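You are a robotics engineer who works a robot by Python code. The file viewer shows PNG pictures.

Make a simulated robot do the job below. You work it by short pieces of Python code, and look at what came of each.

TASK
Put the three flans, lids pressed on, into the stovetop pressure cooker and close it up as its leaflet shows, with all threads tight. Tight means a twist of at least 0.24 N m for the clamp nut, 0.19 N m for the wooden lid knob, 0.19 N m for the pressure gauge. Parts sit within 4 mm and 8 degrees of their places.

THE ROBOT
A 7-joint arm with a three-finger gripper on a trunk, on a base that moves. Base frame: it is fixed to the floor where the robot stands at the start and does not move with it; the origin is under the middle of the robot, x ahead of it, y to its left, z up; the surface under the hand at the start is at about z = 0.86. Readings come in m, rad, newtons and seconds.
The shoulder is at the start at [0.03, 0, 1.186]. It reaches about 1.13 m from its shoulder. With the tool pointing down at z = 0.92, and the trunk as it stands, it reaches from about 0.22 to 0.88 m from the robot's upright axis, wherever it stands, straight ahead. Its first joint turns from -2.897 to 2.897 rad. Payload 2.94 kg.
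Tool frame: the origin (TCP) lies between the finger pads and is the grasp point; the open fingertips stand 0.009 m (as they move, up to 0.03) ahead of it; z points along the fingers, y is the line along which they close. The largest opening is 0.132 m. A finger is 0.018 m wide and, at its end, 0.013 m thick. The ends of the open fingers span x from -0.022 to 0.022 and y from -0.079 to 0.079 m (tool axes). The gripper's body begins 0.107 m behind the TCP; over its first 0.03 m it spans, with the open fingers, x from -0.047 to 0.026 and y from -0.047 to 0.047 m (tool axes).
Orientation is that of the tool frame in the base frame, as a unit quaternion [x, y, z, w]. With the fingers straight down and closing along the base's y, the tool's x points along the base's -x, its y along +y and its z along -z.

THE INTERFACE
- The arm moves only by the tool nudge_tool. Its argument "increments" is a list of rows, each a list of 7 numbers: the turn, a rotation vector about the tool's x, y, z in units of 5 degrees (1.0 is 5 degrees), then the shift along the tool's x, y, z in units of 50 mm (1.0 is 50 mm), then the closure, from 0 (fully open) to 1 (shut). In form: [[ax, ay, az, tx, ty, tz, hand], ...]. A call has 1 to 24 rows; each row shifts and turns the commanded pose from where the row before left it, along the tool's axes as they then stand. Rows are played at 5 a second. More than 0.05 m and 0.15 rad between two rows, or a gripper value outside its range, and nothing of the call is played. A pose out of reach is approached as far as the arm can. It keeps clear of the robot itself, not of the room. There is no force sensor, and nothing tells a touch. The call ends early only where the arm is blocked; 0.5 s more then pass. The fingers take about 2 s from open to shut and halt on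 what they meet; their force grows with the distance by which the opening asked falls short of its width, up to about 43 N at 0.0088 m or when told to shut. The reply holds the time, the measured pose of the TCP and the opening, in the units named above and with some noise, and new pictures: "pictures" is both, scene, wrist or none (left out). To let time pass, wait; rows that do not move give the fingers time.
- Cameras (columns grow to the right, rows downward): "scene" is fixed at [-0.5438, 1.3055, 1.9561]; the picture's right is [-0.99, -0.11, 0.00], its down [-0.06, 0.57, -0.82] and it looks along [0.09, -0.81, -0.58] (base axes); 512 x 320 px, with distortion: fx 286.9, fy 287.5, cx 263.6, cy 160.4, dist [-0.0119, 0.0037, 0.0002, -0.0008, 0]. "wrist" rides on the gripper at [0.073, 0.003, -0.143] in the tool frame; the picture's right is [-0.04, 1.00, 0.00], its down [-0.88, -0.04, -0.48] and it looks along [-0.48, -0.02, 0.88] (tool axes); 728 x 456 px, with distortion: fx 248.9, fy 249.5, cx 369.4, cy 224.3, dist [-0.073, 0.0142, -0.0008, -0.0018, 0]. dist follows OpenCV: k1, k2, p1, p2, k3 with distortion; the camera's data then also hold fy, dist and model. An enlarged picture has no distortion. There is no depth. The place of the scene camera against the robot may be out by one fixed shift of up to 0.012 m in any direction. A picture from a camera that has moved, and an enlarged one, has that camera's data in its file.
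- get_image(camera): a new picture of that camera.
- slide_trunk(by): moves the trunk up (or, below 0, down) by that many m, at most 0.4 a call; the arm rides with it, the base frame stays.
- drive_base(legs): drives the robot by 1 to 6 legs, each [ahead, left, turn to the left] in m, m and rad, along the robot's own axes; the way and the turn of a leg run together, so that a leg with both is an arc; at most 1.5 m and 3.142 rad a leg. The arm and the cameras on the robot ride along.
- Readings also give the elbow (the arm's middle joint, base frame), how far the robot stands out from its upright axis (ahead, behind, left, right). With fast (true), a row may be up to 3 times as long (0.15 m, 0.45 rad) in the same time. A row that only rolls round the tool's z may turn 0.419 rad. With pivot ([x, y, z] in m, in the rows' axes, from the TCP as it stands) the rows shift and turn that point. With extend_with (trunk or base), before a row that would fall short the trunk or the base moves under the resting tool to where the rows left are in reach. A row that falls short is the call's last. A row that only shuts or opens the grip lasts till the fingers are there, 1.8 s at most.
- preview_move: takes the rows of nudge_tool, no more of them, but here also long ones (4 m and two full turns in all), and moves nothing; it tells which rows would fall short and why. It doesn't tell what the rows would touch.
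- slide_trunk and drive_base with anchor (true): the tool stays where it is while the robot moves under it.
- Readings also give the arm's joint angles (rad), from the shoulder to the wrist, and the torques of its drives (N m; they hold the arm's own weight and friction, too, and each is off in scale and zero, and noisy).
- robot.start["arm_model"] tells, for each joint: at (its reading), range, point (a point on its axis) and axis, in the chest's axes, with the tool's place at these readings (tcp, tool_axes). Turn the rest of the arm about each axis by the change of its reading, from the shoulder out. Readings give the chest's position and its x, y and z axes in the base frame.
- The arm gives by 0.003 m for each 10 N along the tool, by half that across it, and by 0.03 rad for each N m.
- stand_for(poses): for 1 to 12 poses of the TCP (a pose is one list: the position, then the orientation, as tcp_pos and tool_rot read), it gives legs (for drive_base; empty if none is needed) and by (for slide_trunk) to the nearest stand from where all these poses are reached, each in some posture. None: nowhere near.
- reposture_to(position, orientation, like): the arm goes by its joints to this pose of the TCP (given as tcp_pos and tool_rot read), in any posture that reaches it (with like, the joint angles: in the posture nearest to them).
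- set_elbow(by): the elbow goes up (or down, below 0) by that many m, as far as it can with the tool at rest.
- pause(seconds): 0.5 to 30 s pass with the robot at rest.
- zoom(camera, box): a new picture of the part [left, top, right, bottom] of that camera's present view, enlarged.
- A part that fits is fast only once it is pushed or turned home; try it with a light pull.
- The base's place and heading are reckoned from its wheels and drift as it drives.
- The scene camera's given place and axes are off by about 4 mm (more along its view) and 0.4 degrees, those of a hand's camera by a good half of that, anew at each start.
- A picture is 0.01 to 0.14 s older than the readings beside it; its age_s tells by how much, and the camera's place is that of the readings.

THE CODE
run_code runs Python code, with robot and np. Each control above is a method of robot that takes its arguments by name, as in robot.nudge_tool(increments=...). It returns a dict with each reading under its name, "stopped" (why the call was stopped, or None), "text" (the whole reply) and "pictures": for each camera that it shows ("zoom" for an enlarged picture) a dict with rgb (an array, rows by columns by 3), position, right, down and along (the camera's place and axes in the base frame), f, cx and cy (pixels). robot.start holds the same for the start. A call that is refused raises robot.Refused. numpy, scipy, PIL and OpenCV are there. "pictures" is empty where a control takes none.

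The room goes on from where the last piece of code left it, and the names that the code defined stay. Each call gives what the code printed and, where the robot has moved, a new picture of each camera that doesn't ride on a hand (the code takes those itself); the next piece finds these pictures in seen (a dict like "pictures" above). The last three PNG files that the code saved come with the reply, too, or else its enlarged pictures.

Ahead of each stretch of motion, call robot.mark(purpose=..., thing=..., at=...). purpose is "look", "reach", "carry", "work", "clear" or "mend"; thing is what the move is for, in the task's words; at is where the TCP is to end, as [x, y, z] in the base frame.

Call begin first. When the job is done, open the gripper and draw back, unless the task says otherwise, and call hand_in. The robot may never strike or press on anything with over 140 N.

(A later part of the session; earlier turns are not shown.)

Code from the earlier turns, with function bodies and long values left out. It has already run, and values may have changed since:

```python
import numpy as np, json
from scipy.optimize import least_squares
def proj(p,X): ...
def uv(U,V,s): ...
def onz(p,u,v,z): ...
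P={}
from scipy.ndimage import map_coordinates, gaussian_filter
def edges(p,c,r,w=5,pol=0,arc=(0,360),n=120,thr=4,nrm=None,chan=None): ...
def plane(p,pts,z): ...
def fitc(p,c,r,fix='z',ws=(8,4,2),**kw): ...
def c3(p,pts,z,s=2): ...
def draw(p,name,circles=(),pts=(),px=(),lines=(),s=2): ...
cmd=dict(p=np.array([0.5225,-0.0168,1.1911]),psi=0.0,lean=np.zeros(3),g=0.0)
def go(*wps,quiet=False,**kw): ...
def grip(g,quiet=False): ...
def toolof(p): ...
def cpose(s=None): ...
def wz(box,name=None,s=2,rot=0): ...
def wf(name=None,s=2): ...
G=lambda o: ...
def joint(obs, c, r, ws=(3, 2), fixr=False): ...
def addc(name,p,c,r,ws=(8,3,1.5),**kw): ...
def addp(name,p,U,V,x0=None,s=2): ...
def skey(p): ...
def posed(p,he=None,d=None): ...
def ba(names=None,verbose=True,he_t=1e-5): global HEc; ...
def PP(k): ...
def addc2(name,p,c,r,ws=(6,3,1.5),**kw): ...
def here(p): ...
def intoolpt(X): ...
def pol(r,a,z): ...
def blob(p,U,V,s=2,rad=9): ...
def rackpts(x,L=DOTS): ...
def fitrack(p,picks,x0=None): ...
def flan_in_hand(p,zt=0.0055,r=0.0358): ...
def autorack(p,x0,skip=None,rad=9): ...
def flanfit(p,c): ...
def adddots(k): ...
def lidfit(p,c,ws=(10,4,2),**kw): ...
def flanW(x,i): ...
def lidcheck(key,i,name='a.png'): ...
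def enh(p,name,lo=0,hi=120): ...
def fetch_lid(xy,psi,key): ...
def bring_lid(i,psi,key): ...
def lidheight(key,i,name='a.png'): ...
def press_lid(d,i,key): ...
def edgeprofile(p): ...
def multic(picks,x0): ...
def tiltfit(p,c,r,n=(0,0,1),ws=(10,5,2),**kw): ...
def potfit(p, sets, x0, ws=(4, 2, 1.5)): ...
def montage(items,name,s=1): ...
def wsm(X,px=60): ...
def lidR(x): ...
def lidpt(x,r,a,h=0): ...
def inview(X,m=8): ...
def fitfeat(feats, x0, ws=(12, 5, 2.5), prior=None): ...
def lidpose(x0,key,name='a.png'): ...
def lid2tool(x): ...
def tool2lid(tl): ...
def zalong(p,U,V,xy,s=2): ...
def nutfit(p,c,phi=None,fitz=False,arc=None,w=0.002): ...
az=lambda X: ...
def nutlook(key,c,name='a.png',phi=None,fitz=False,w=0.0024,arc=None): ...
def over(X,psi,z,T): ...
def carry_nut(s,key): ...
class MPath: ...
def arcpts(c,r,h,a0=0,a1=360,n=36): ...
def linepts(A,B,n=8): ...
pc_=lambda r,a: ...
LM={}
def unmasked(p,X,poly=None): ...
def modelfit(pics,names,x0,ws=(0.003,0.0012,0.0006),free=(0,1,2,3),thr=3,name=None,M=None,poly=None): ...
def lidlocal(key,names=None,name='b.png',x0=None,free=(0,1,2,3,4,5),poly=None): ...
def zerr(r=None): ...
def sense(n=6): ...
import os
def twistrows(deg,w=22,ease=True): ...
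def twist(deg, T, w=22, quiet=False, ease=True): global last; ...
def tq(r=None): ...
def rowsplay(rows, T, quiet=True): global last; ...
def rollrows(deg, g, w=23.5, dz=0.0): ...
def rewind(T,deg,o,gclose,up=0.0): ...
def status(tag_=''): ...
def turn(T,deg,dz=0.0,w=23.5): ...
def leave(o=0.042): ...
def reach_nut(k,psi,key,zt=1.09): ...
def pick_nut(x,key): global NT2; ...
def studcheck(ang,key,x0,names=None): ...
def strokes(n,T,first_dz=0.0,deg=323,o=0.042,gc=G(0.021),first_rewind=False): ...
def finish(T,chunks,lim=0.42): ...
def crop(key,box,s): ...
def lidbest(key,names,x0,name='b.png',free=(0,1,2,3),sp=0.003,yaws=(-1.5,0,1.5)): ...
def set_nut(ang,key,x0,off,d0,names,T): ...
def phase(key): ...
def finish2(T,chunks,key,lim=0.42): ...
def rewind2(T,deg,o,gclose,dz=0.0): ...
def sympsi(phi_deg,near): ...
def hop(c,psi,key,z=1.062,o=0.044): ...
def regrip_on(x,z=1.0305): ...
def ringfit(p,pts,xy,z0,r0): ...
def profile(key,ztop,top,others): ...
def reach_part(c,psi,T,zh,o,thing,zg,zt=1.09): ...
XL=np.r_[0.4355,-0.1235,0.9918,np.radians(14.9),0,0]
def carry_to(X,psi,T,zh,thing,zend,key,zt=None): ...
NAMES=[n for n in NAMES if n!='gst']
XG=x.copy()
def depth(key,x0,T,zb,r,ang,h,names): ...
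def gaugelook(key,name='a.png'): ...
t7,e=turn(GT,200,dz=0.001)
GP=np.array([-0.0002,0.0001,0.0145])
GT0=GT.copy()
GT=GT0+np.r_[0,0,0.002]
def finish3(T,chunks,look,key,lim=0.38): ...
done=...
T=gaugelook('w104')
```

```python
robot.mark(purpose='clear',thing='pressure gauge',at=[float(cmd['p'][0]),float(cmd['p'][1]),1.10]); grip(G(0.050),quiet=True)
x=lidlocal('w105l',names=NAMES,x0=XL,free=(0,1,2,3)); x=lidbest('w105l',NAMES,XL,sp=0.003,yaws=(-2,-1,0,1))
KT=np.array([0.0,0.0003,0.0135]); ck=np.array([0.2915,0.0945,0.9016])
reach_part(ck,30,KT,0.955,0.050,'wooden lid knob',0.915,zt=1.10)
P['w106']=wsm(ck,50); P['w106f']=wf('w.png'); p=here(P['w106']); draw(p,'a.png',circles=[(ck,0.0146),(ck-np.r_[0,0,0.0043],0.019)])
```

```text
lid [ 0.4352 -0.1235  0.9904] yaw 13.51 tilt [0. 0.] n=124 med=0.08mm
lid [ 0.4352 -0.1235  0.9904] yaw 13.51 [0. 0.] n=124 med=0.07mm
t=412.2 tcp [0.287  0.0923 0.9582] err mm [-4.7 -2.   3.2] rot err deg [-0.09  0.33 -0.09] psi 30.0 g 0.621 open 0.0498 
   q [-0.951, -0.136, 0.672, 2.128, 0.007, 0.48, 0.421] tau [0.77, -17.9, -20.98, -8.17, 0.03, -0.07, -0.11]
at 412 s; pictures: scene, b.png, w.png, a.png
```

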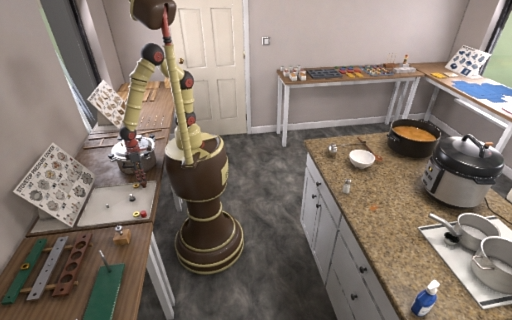

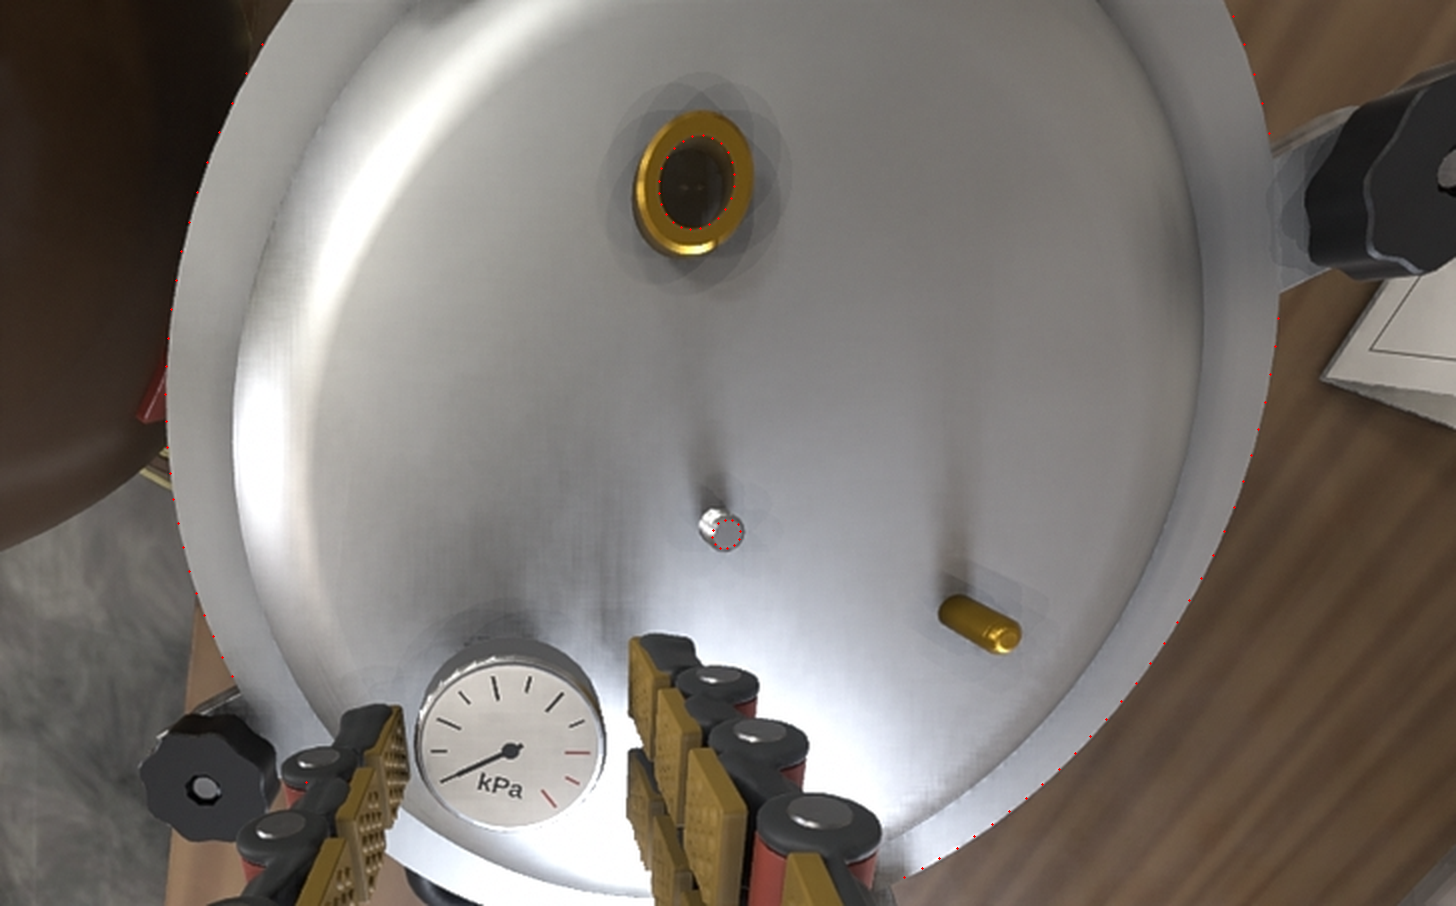

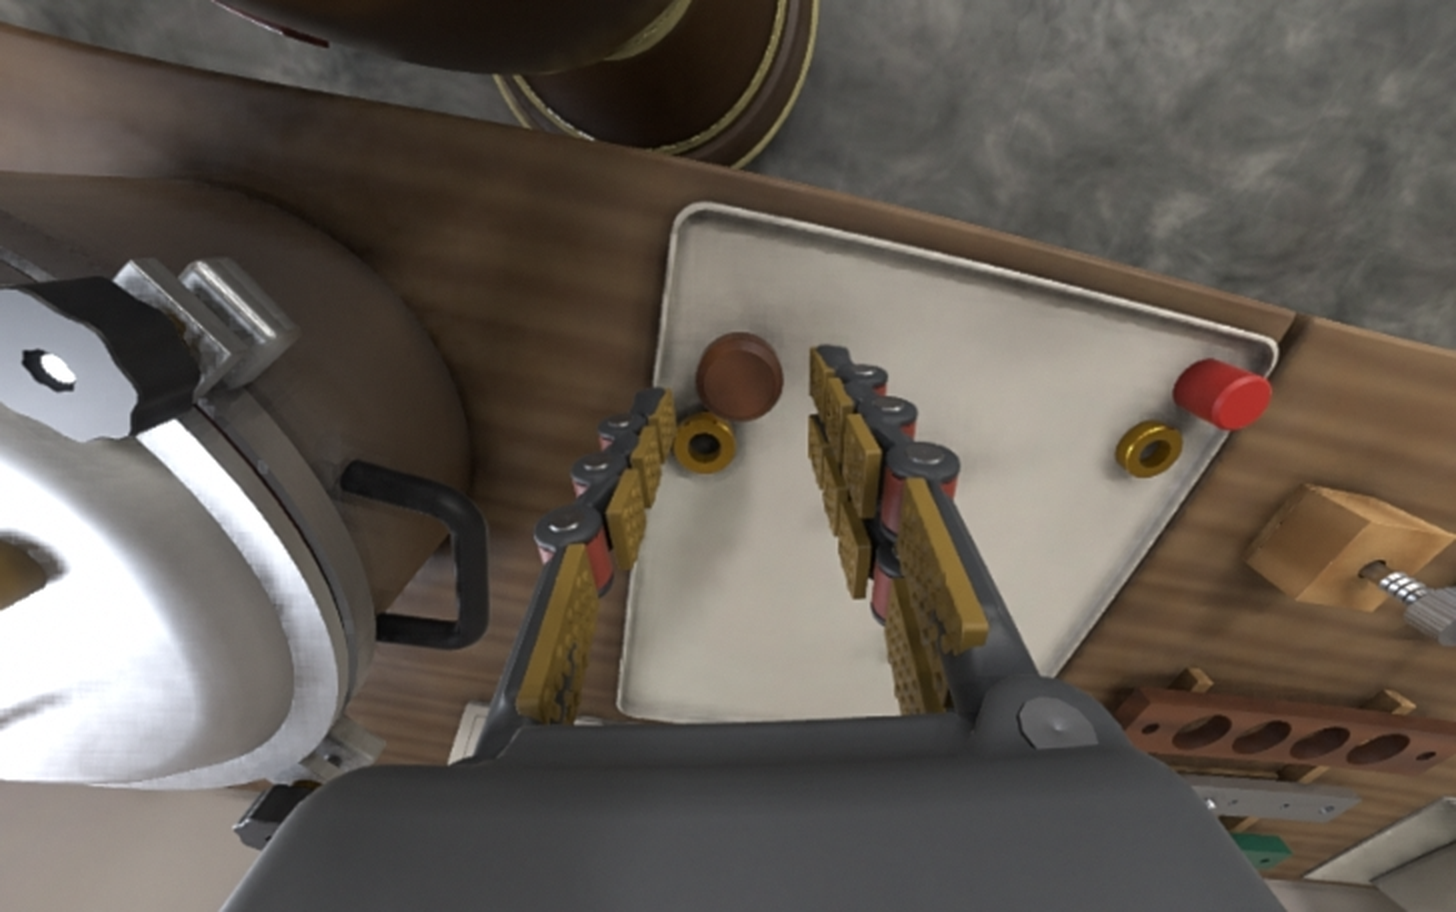

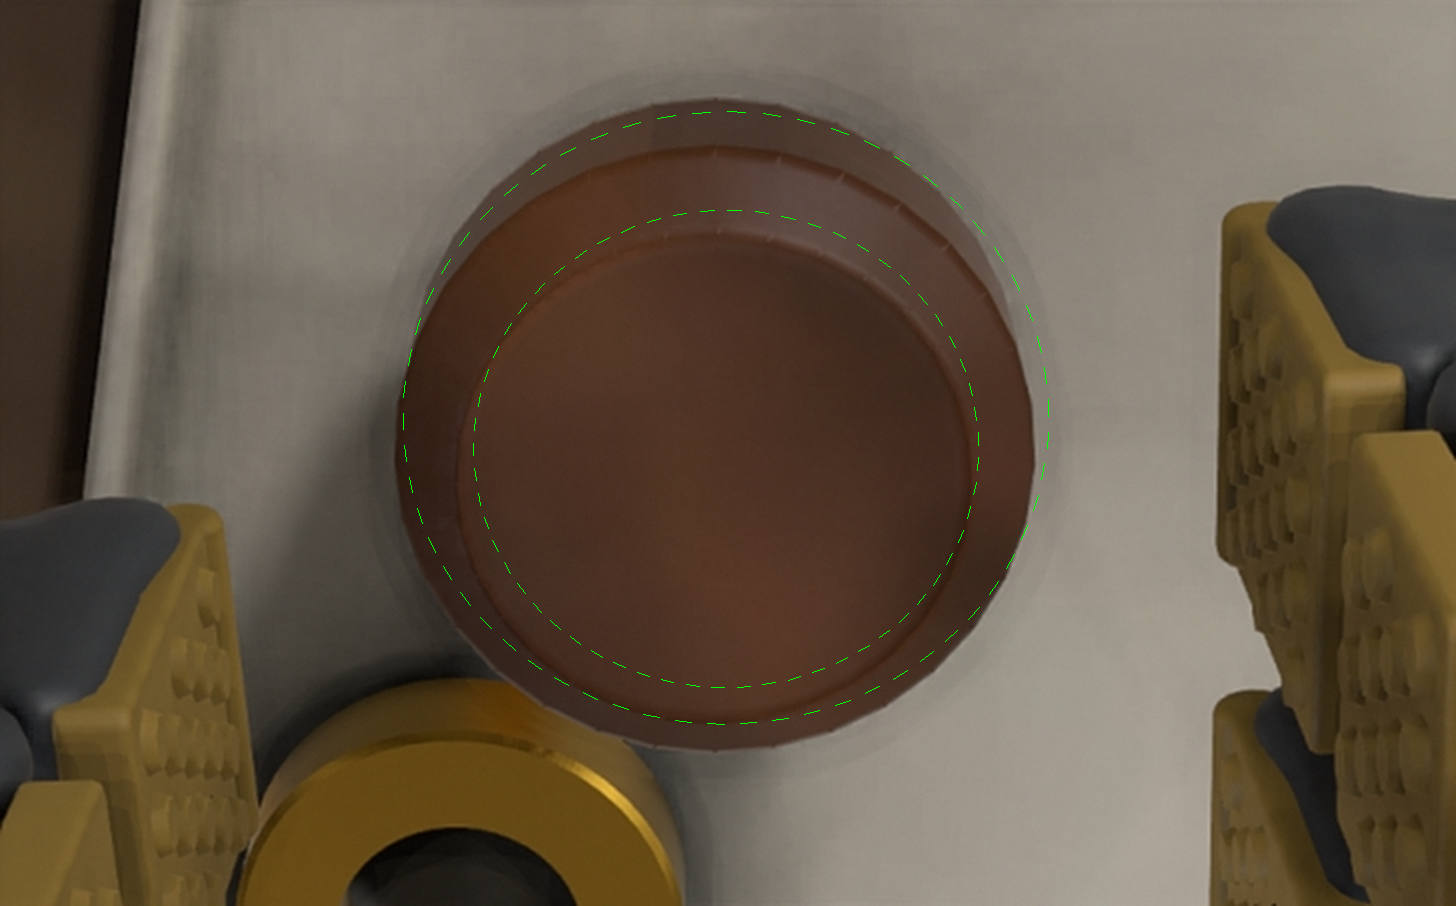

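```python
P['w106_A']=wz([0,115,160,225]); P['w106_r1']=wz([325,195,385,245])
c,r=c3(here(P['w106']),[(395,450),(716,146),(1034,450),(716,751),(945,245),(975,625)],0.8953); print(c,r,intoolpt(c))
tg=np.array(over(c,cmd['psi'],0.9145,KT)); tg[:2]=cmd['p'][:2]+0.7*(tg[:2]-cmd['p'][:2])
go(dict(p=[tg[0],tg[1],0.932],v=0.025,b=0.008),dict(p=tg,v=0.015))
def knoblook(key,c,name='a.png',ws=(20,8,3),zfix=None):
    P[key]=wsm(c,60); p=here(P[key]); c=np.array(c,float)
    # near silhouette (away from the camera) of the head's upper rim
    a0=np.radians(cmd['psi']); arc=lambda th:np.cos(th-a0)>-0.15
    cc,r=fitc(p,c,0.019,fix='zr',ws=ws,arc=arc); T=intoolpt(cc); print('  knob rim in tool',(T*1000).round(1),fitc.info); draw(p,name,px=fitc.e[::2],circles=[(cc,0.019)]); return cc,T
P['w107']=wsm(c,60); draw(here(P['w107']),'a.png',circles=[(np.r_[c[:2],0.8965],0.019)])
```

```text
[0.2942 0.0951 0.8953] 0.019076668930389347 [-0.0028 -0.0005  0.0597]
t=413.3 tcp [0.2895 0.0927 0.9174] err mm [-4.1 -2.   2.9] rot err deg [-0.09  0.33 -0.09] psi 30.0 g 0.621 open 0.0498 
   q [-0.948, -0.065, 0.733, 2.094, 0.01, 0.379, 0.415] tau [-0.04, -19.74, -21.41, -7.26, -0.1, -0.08, -0.01]
at 413 s; pictures: scene, a.png
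```

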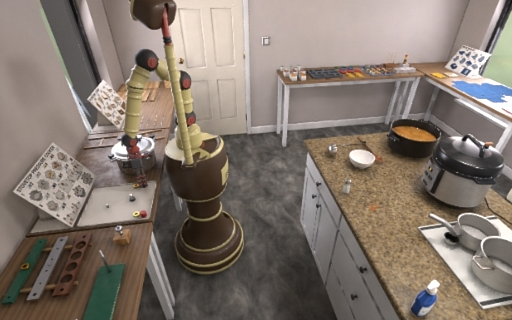

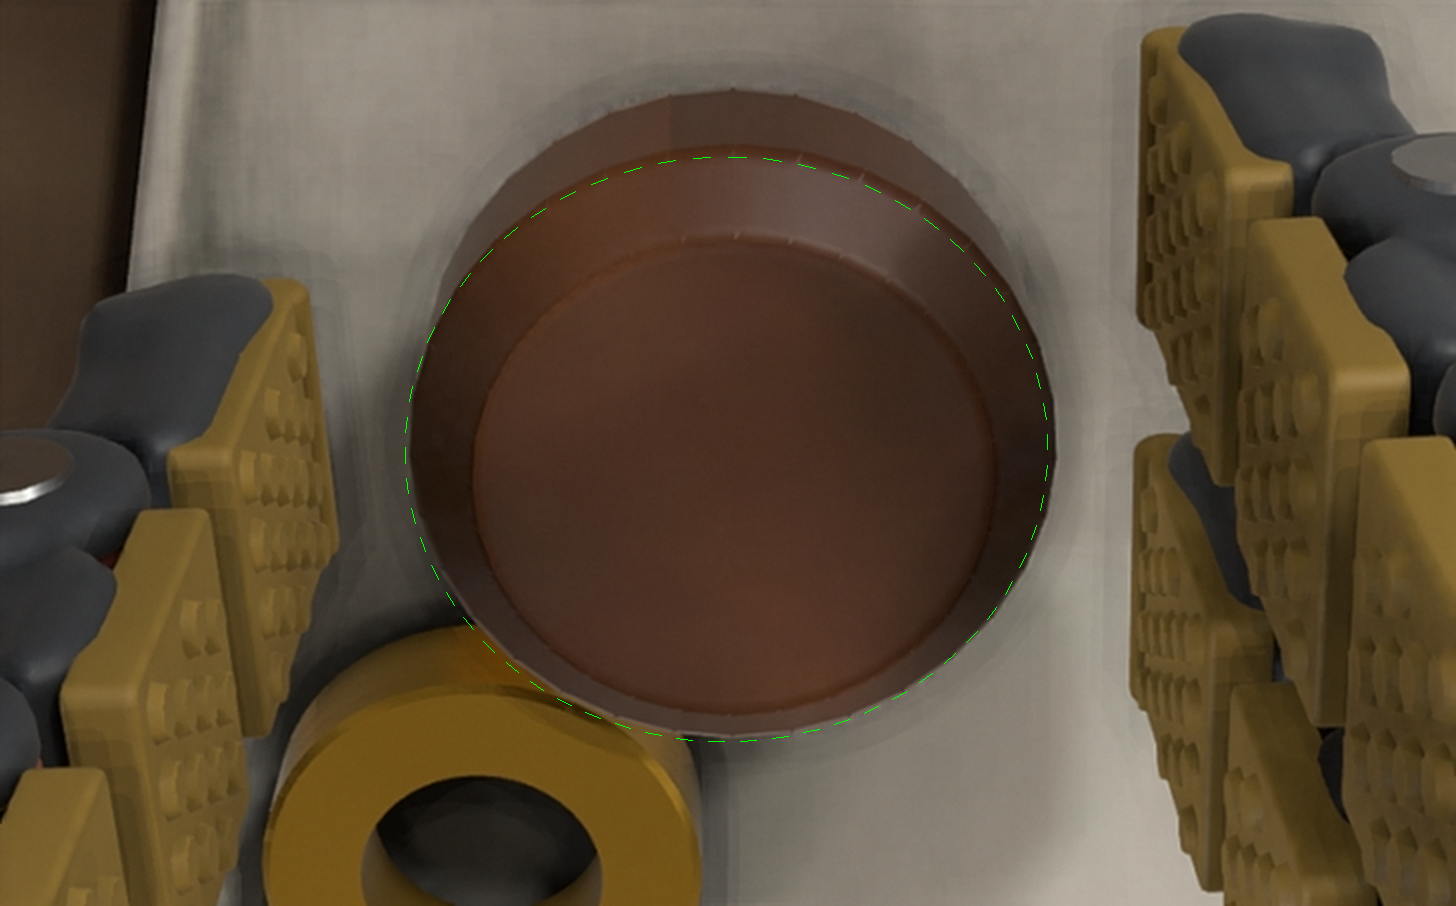

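```python
grip(G(0.026))
def knobfit(key,T0,name='a.png'):
    t,R=cpose(); c=t+R@T0; P[key]=wsm(c,60); p=here(P[key]); a=cmd['psi']
    for w in (10,4,2):
        e1=edges(p,c,0.019,w=w,arc=(a-60,a+60),n=50); e2=edges(p,c-np.r_[0,0,0.0093],0.0191,w=w,arc=(a+125,a+235),n=50)
        def f(v): return np.r_[np.hypot(*(plane(p,e1,v[2])[:,:2]-v[:2]).T)-0.019,np.hypot(*(plane(p,e2,v[2]-0.0093)[:,:2]-v[:2]).T)-0.0191,(v[2]-(t+R@T0)[2])*0.05]
        s=least_squares(f,c,loss='cauchy',f_scale=0.0002,x_scale=0.001); c=s.x
    T=intoolpt(c); print('  knob rim in tool',(T*1000).round(1),'med %.2f'%(1000*np.median(np.abs(s.fun)))); draw(p,name,px=np.r_[e1,e2][::2],circles=[(c,0.019)]); return T
KT=knobfit('w108',np.array([0,0.0005,0.0172]),'c.png')
XL=np.r_[0.4352,-0.1235,0.9912,np.radians(13.5),0,0]
cs=lidpt(XL,0,0,0.025)
carry_to(cs,118,KT,1.135,'wooden lid knob',1.058,'w109')
NAMES=[n for n in NAMES if n!='gst']
x=lidlocal('w109l',names=NAMES,x0=XL,free=(0,1,2,3))
cs=lidpt(x,0,0,0.025); t,R=cpose(); KB=KT[2]+0.0325; print('stud',cs,'d mm',(cs-t-R@np.r_[KT[:2],KB])*1000)
draw(here(P['w109']),'a.png',circles=[(cs,0.003),(t+R@KT,0.019)]); os.remove('w.png')
```

```text
t=414.5 tcp [0.2895 0.0924 0.9174] err mm [-4.1 -2.3  2.9] rot err deg [-0.09  0.33  0.02] psi 30.0 g 0.803 open 0.0367 
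   q [-0.946, -0.065, 0.733, 2.094, 0.012, 0.379, 0.412] tau [0.4, -19.54, -21.12, -7.0, -0.06, -0.05, -0.06]
  knob rim in tool [ 0.   0.2 17.1] med 0.03
t=418.1 tcp [ 0.4328 -0.1233  1.1386] err mm [-2.6  0.   3.6] rot err deg [ 0.    0.   -0.01] psi 118.0 g 0.803 open 0.0367 
   q [-0.192, -0.325, 0.417, 2.096, -0.002, 0.951, -1.868] tau [-0.02, -12.58, -19.99, -13.54, -0.2, -0.05, -0.02]
lid [ 0.4477 -0.1493  1.0939] yaw -14.06 tilt [0. 0.] n=26 med=0.06mm
stud [ 0.4477 -0.1493  1.1189] d mm [ 12.543  -25.7019  33.5036]
at 418 s; pictures: scene, c.png, b.png, a.png
```

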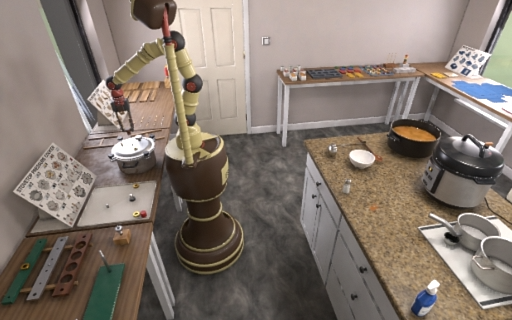

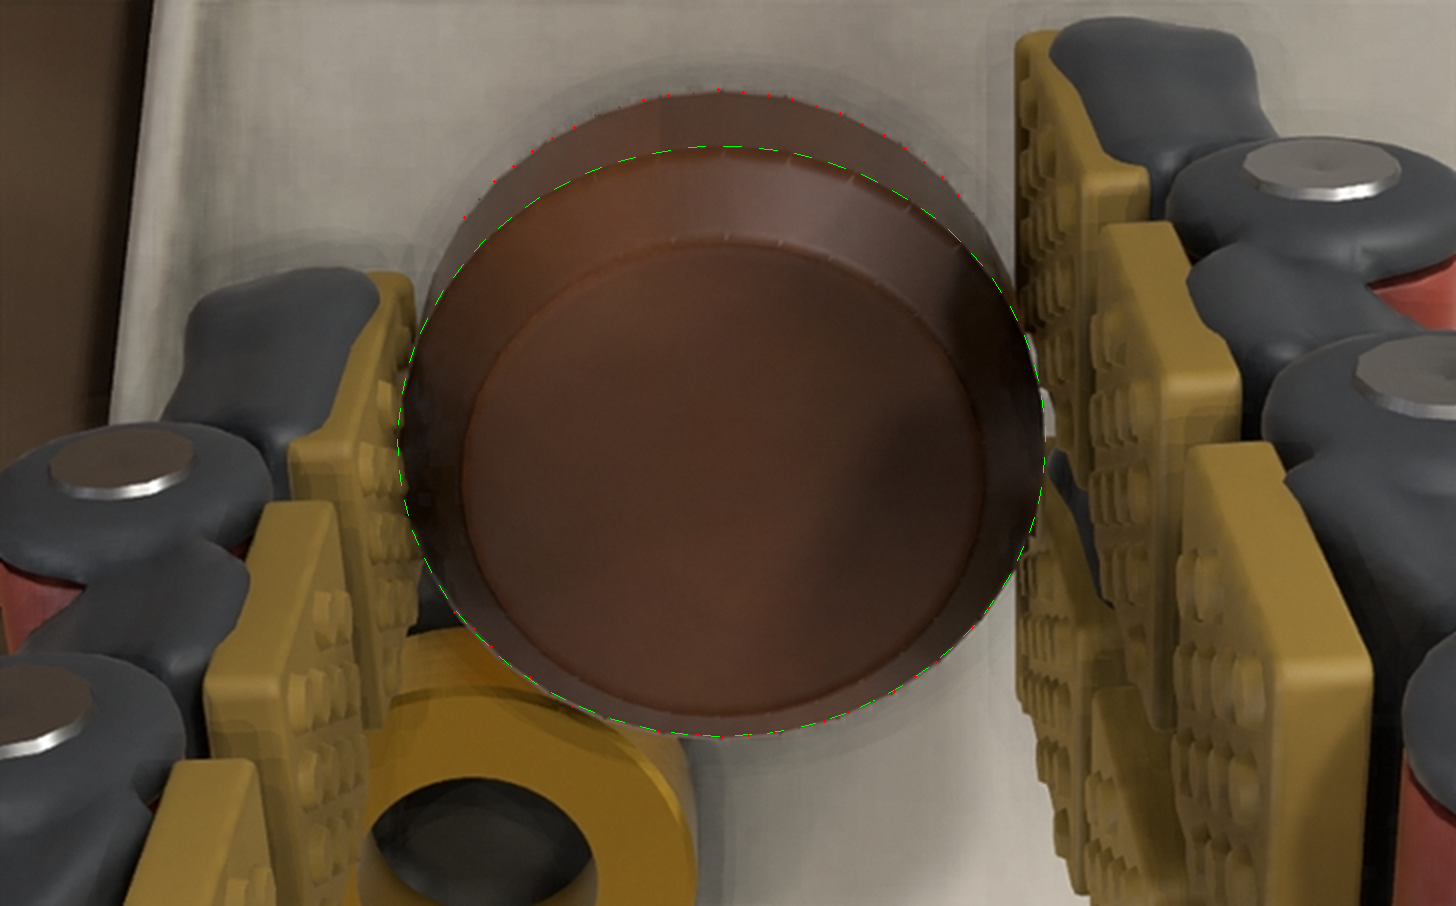

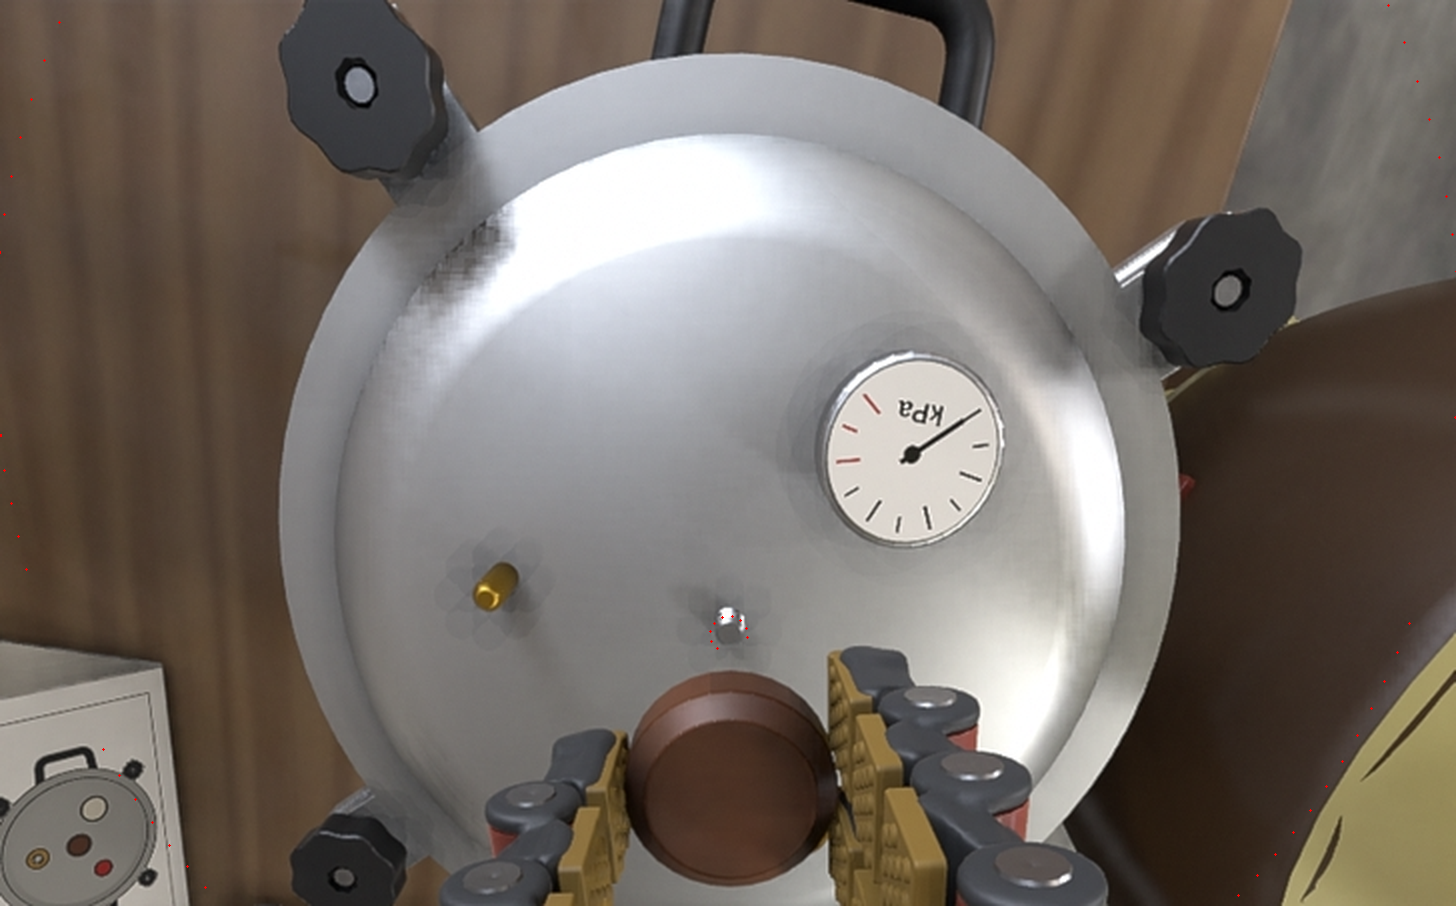

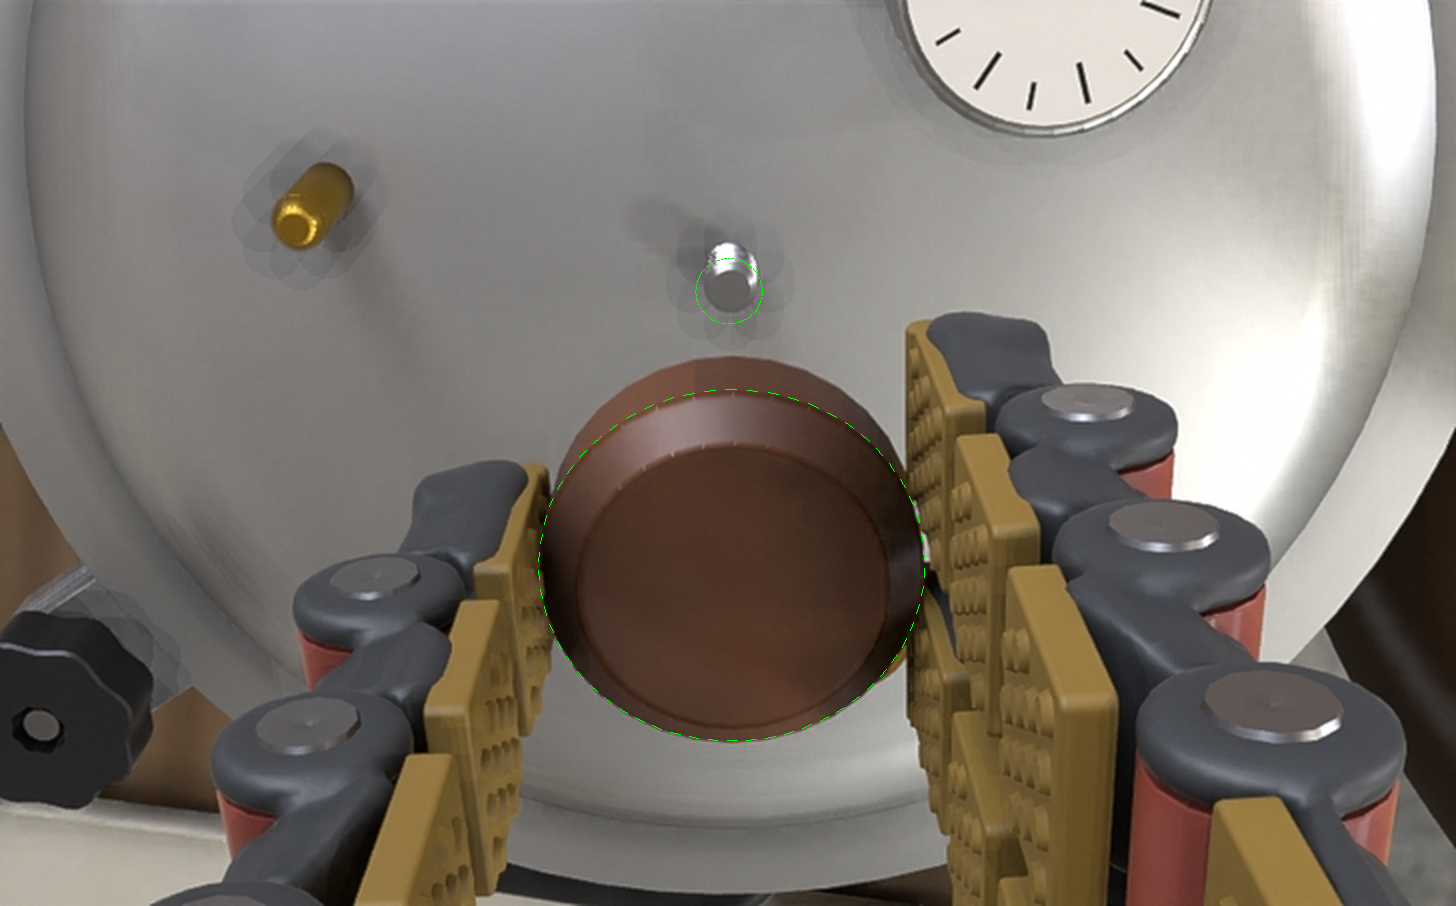

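```python
pics=[here(p) for p in P['w109l']]; FL=[n for n in LM if n[:2]=='fl']
x=modelfit(pics,FL+['cst'],XL,free=(0,1,2),name='b.png'); print(x,modelfit.info)
P['w109g']=wsm(lidpt(x,0.062,240,0.0477),45); cd,r=fitc(here(P['w109g']),lidpt(x,0.062,240,0.0477),0.0189,fix='r',ws=(14,5,2)); print(cd-x[:3],np.hypot(*(cd-x[:3])[:2]),np.degrees(np.arctan2(*(cd-x[:3])[1::-1]))%360-240,fitc.info)
print(LM['cst'][0][:3],LM['cst'][1][:3],len(LM['cst'][0]))
def circfeat(r0,ang,h,rad,n=36):
    a=np.linspace(0,2*np.pi,n,endpoint=False); c=np.array([r0*np.cos(np.radians(ang)),r0*np.sin(np.radians(ang)),h])
    return (c+rad*np.c_[np.cos(a),np.sin(a),0*a],np.c_[-np.sin(a),np.cos(a),0*a])
hd=float((cd-x[:3])[2]); LM['dial']=circfeat(0.062,240,hd,0.0189)
x[3]=np.arctan2(*(cd-x[:3])[1::-1])-np.radians(240)+2*np.pi*(np.arctan2(*(cd-x[:3])[1::-1])<0)
x=modelfit(pics+[here(P['w109g'])],FL+['cst','dial'],x,free=(0,1,2,3),name='b.png',ws=(0.0012,0.0006)); print(x[:3],np.degrees(x[3]),modelfit.info)
cs=lidpt(x,0,0,0.025); t,R=cpose(); print('stud',cs,'d mm',(cs-t-R@np.r_[KT[:2],KB])*1000, onz(here(P['w109']),*uv(729,291,2),cs[2])-cs)
```

```text
[ 0.4344 -0.1233  0.9907  0.2356  0.      0.    ] n=102 med=0.05mm
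[-0.0168 -0.0597  0.0474] 0.06201598216304987 14.290278920237313 n=110/110 rms=0.02mm
[[0.003  0.     0.025 ]
 [0.0026 0.0015 0.025 ]
 [0.0015 0.0026 0.025 ]] [[-0.     1.     0.   ]
 [-0.5    0.866  0.   ]
 [-0.866  0.5    0.   ]] 12
[ 0.4344 -0.1233  0.9907] 14.301355880759264 n=168 med=0.05mm
stud [ 0.4344 -0.1233  1.0157] d mm [ -0.7116   0.2489 -69.7308] [0.0001 0.0005 0.    ]
at 418 s; pictures: b.png
```

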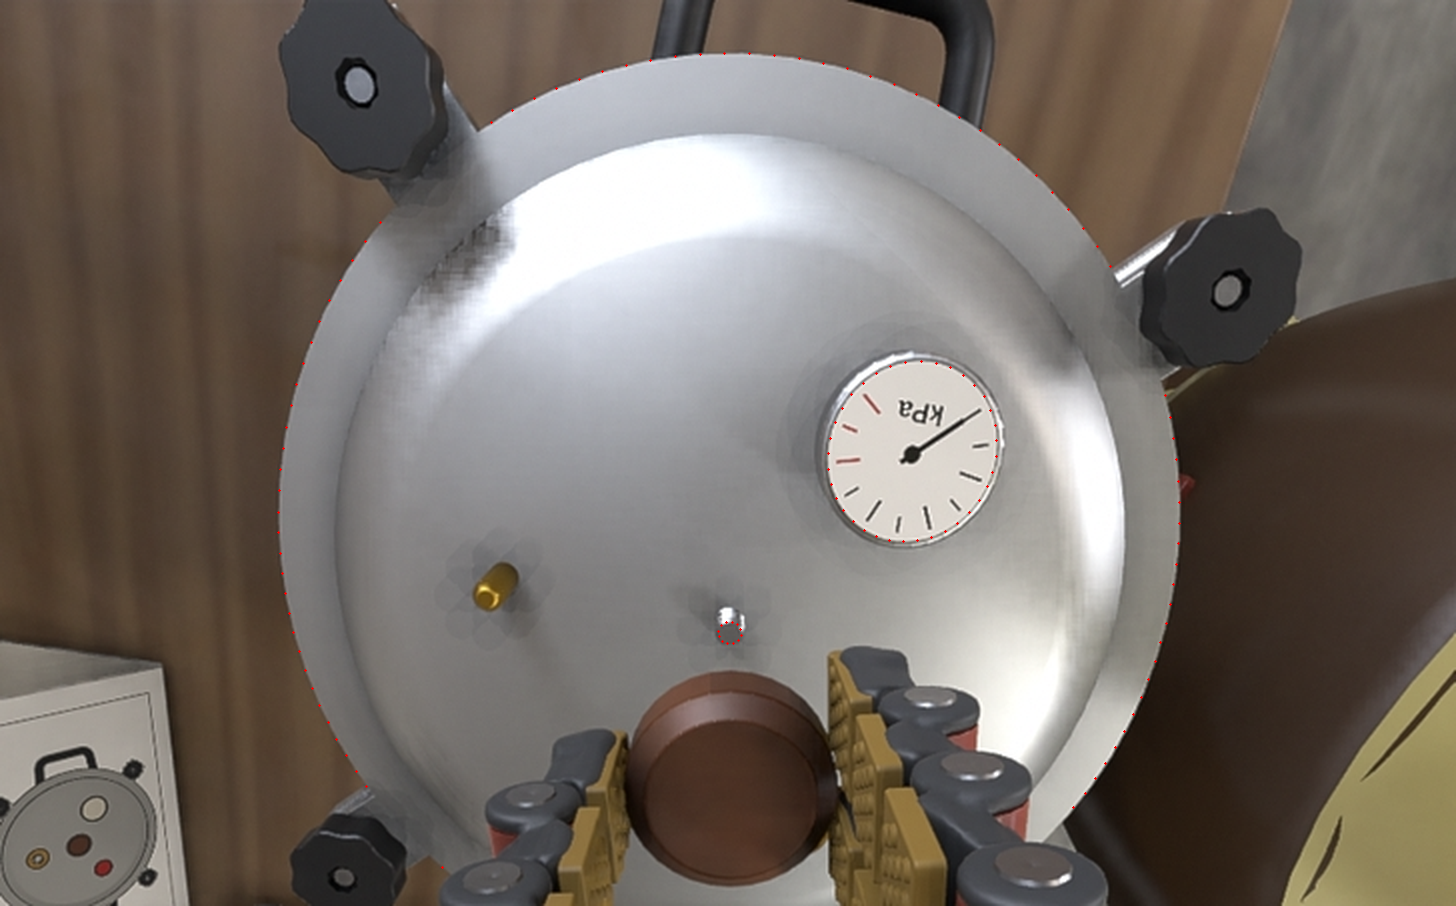

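```python
XK=x.copy(); NAMES=FL+['dial']
tg=cmd['p']+np.r_[-0.0005,0.0002,0]; go(dict(p=[tg[0],tg[1],1.0695],v=0.025))
x,d=depth('w110l',XK,KT,KB,0,0,0.025,NAMES); XK=x.copy()
if np.linalg.norm(d[:2])<0.002:
    tg=cmd['p']+np.r_[d[:2]*0.6,0]; z0=cmd['p'][2]+d[2]
    go(dict(p=[tg[0],tg[1],z0+0.0015],v=0.004,b=0.001),dict(z=z0-0.006,v=0.004))
    x,d=depth('w111l',XK,KT,KB,0,0,0.025,NAMES); knobfit('w111',KT)
```

```text
t=419.4 tcp [ 0.4333 -0.1239  1.0717] err mm [-1.6 -0.8  2.2] rot err deg [ 0.    0.   -0.01] psi 118.0 g 0.803 open 0.0367 
   q [-0.192, -0.276, 0.504, 2.131, 0.0, 0.778, -1.868] tau [0.51, -14.0, -20.77, -12.14, -0.08, 0.01, -0.06]
lid [ 0.4344 -0.1231  0.991 ] yaw 14.37 tilt [0. 0.] n=147 med=0.06mm
stud top - part bottom mm [-0.2  0.3 -3.9] push mm -0.3
t=420.4 tcp [ 0.4335 -0.125   1.0631] err mm [-1.3 -2.   3.5] rot err deg [ 0.    0.   -0.01] psi 118.0 g 0.803 open 0.0367 
   q [-0.192, -0.267, 0.517, 2.135, 0.0, 0.757, -1.868] tau [0.96, -12.78, -18.76, -11.12, -0.08, -0.14, -0.13]
lid [ 0.4343 -0.1229  0.9895] yaw 14.42 tilt [0. 0.] n=145 med=0.05mm
stud top - part bottom mm [-0.2  0.3  4.5] push mm 1.5
  knob rim in tool [ 0.   0.3 17. ] med 0.04
at 420 s; pictures: scene, b.png, a.png
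```

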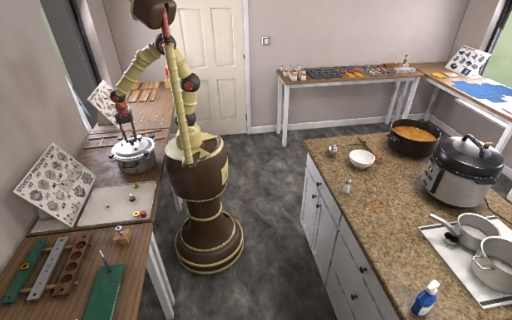

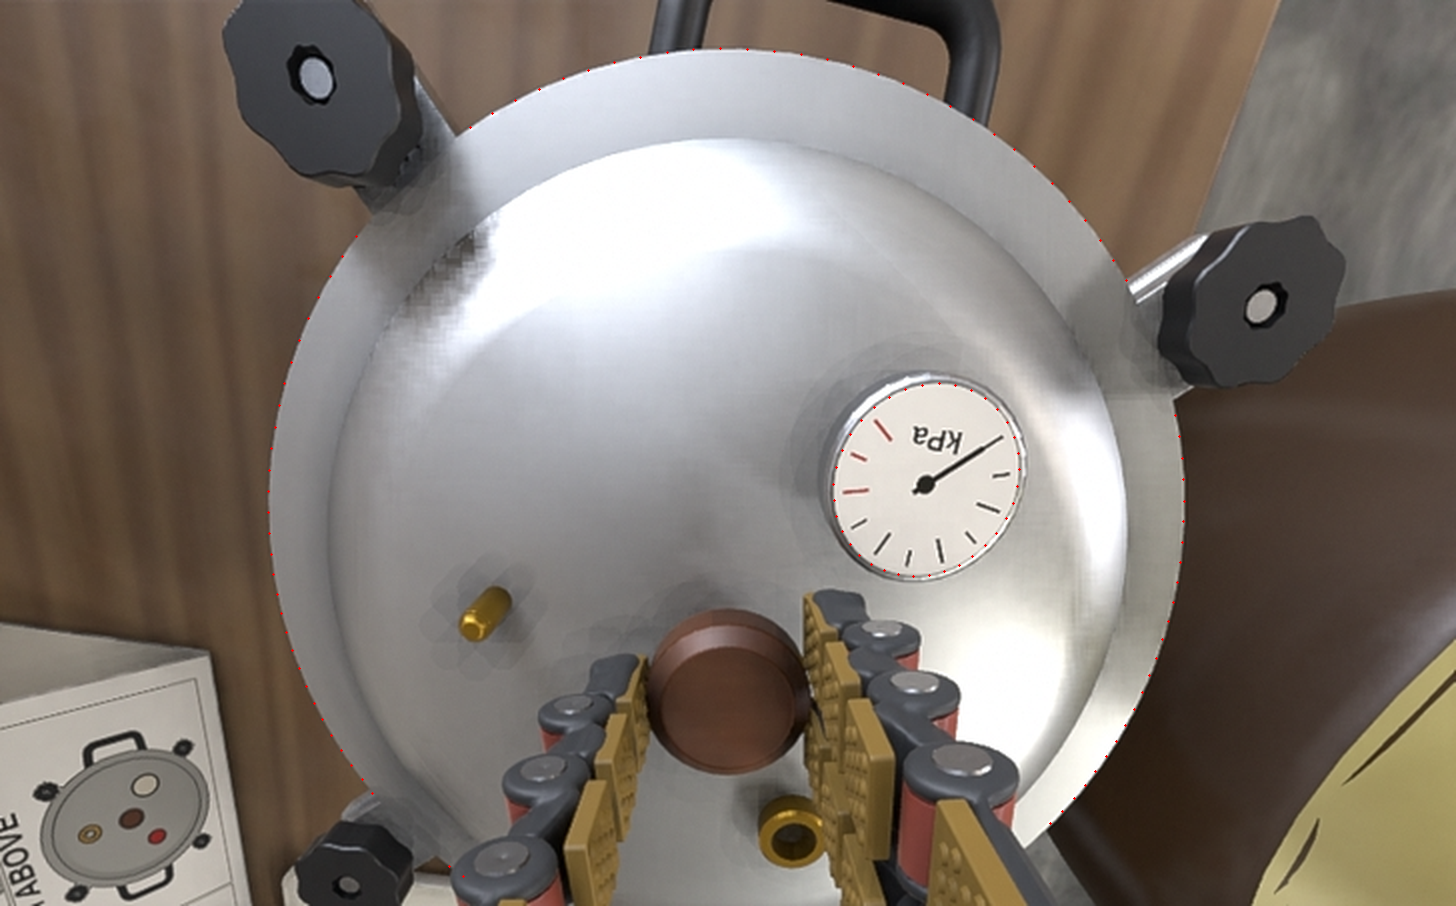

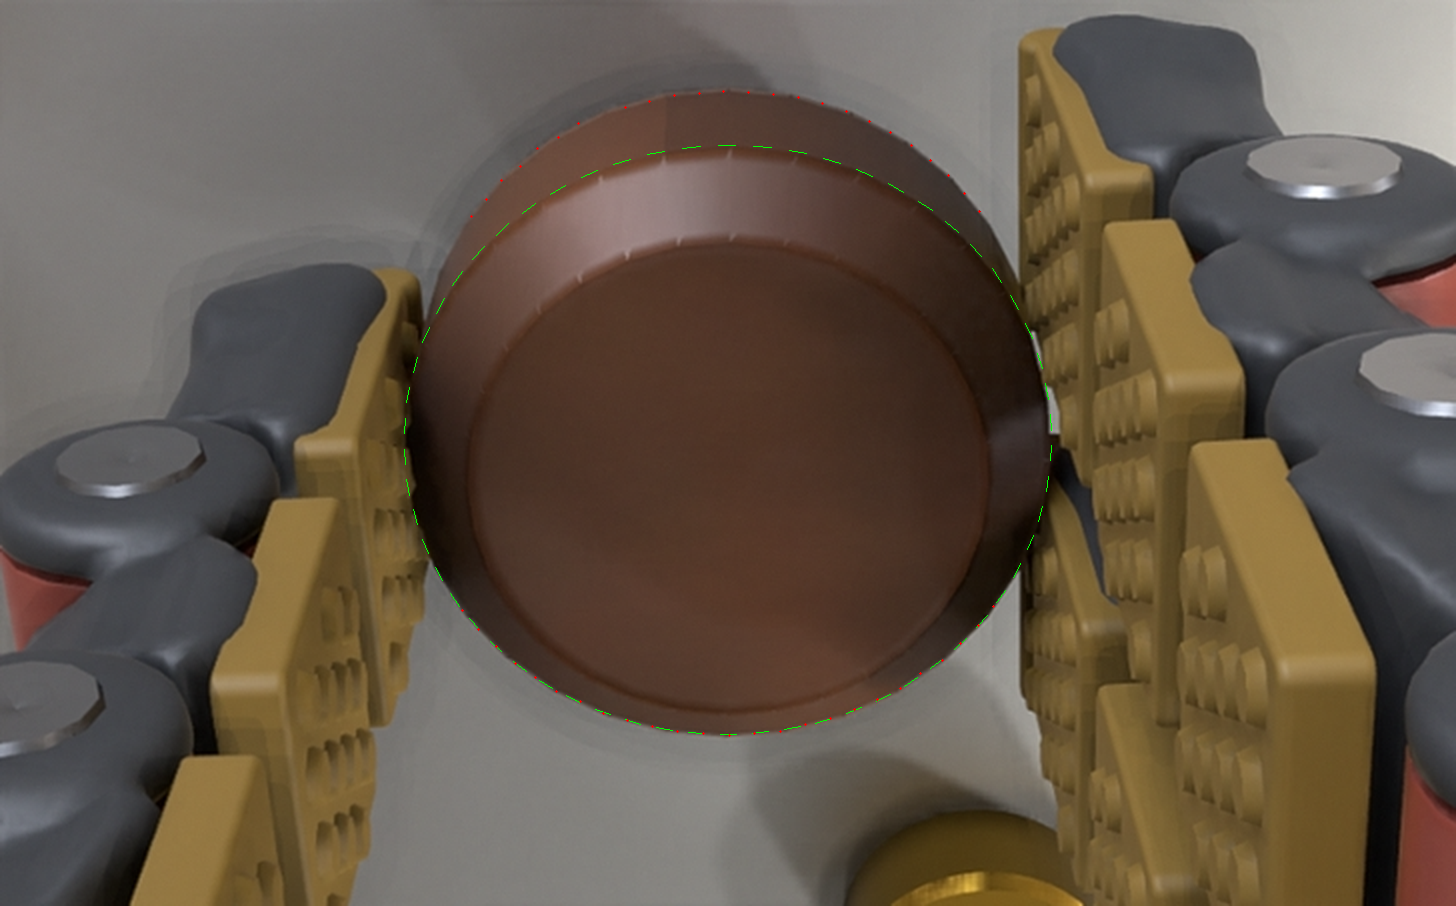

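```python
robot.mark(purpose='work',thing='wooden lid knob',at=[float(cmd['p'][0]),float(cmd['p'][1]),1.058])
KP=np.array([0,0.0002,0.017])
turn(KP,266,dz=0.0016)
T=knobfit('w112',KT); x,d=depth('w112l',XK,T,T[2]+0.0325,0,0,0.025,NAMES+['sock'])
if d[2]>0.005:
    strokes(2,KP,deg=266,o=0.0435,gc=G(0.026),first_rewind=True)
    T=knobfit('w113',KT); x,d=depth('w113l',XK,T,T[2]+0.0325,0,0,0.025,NAMES+['sock'])
```

```text
turn 266 t=423.4 psi -148.0 tau7 -0.07 lag 0.16 zerr 5.1 z 1.0580 j7 2.78 open 0.0367
  knob rim in tool [ 0.1  0.3 16.6] med 0.03
lid [ 0.4341 -0.123   0.9888] yaw 13.78 tilt [0. 0.] n=137 med=0.07mm
stud top - part bottom mm [-0.6  0.2  4.9] push mm 2.2
at 423 s; pictures: scene, a.png, b.png
```

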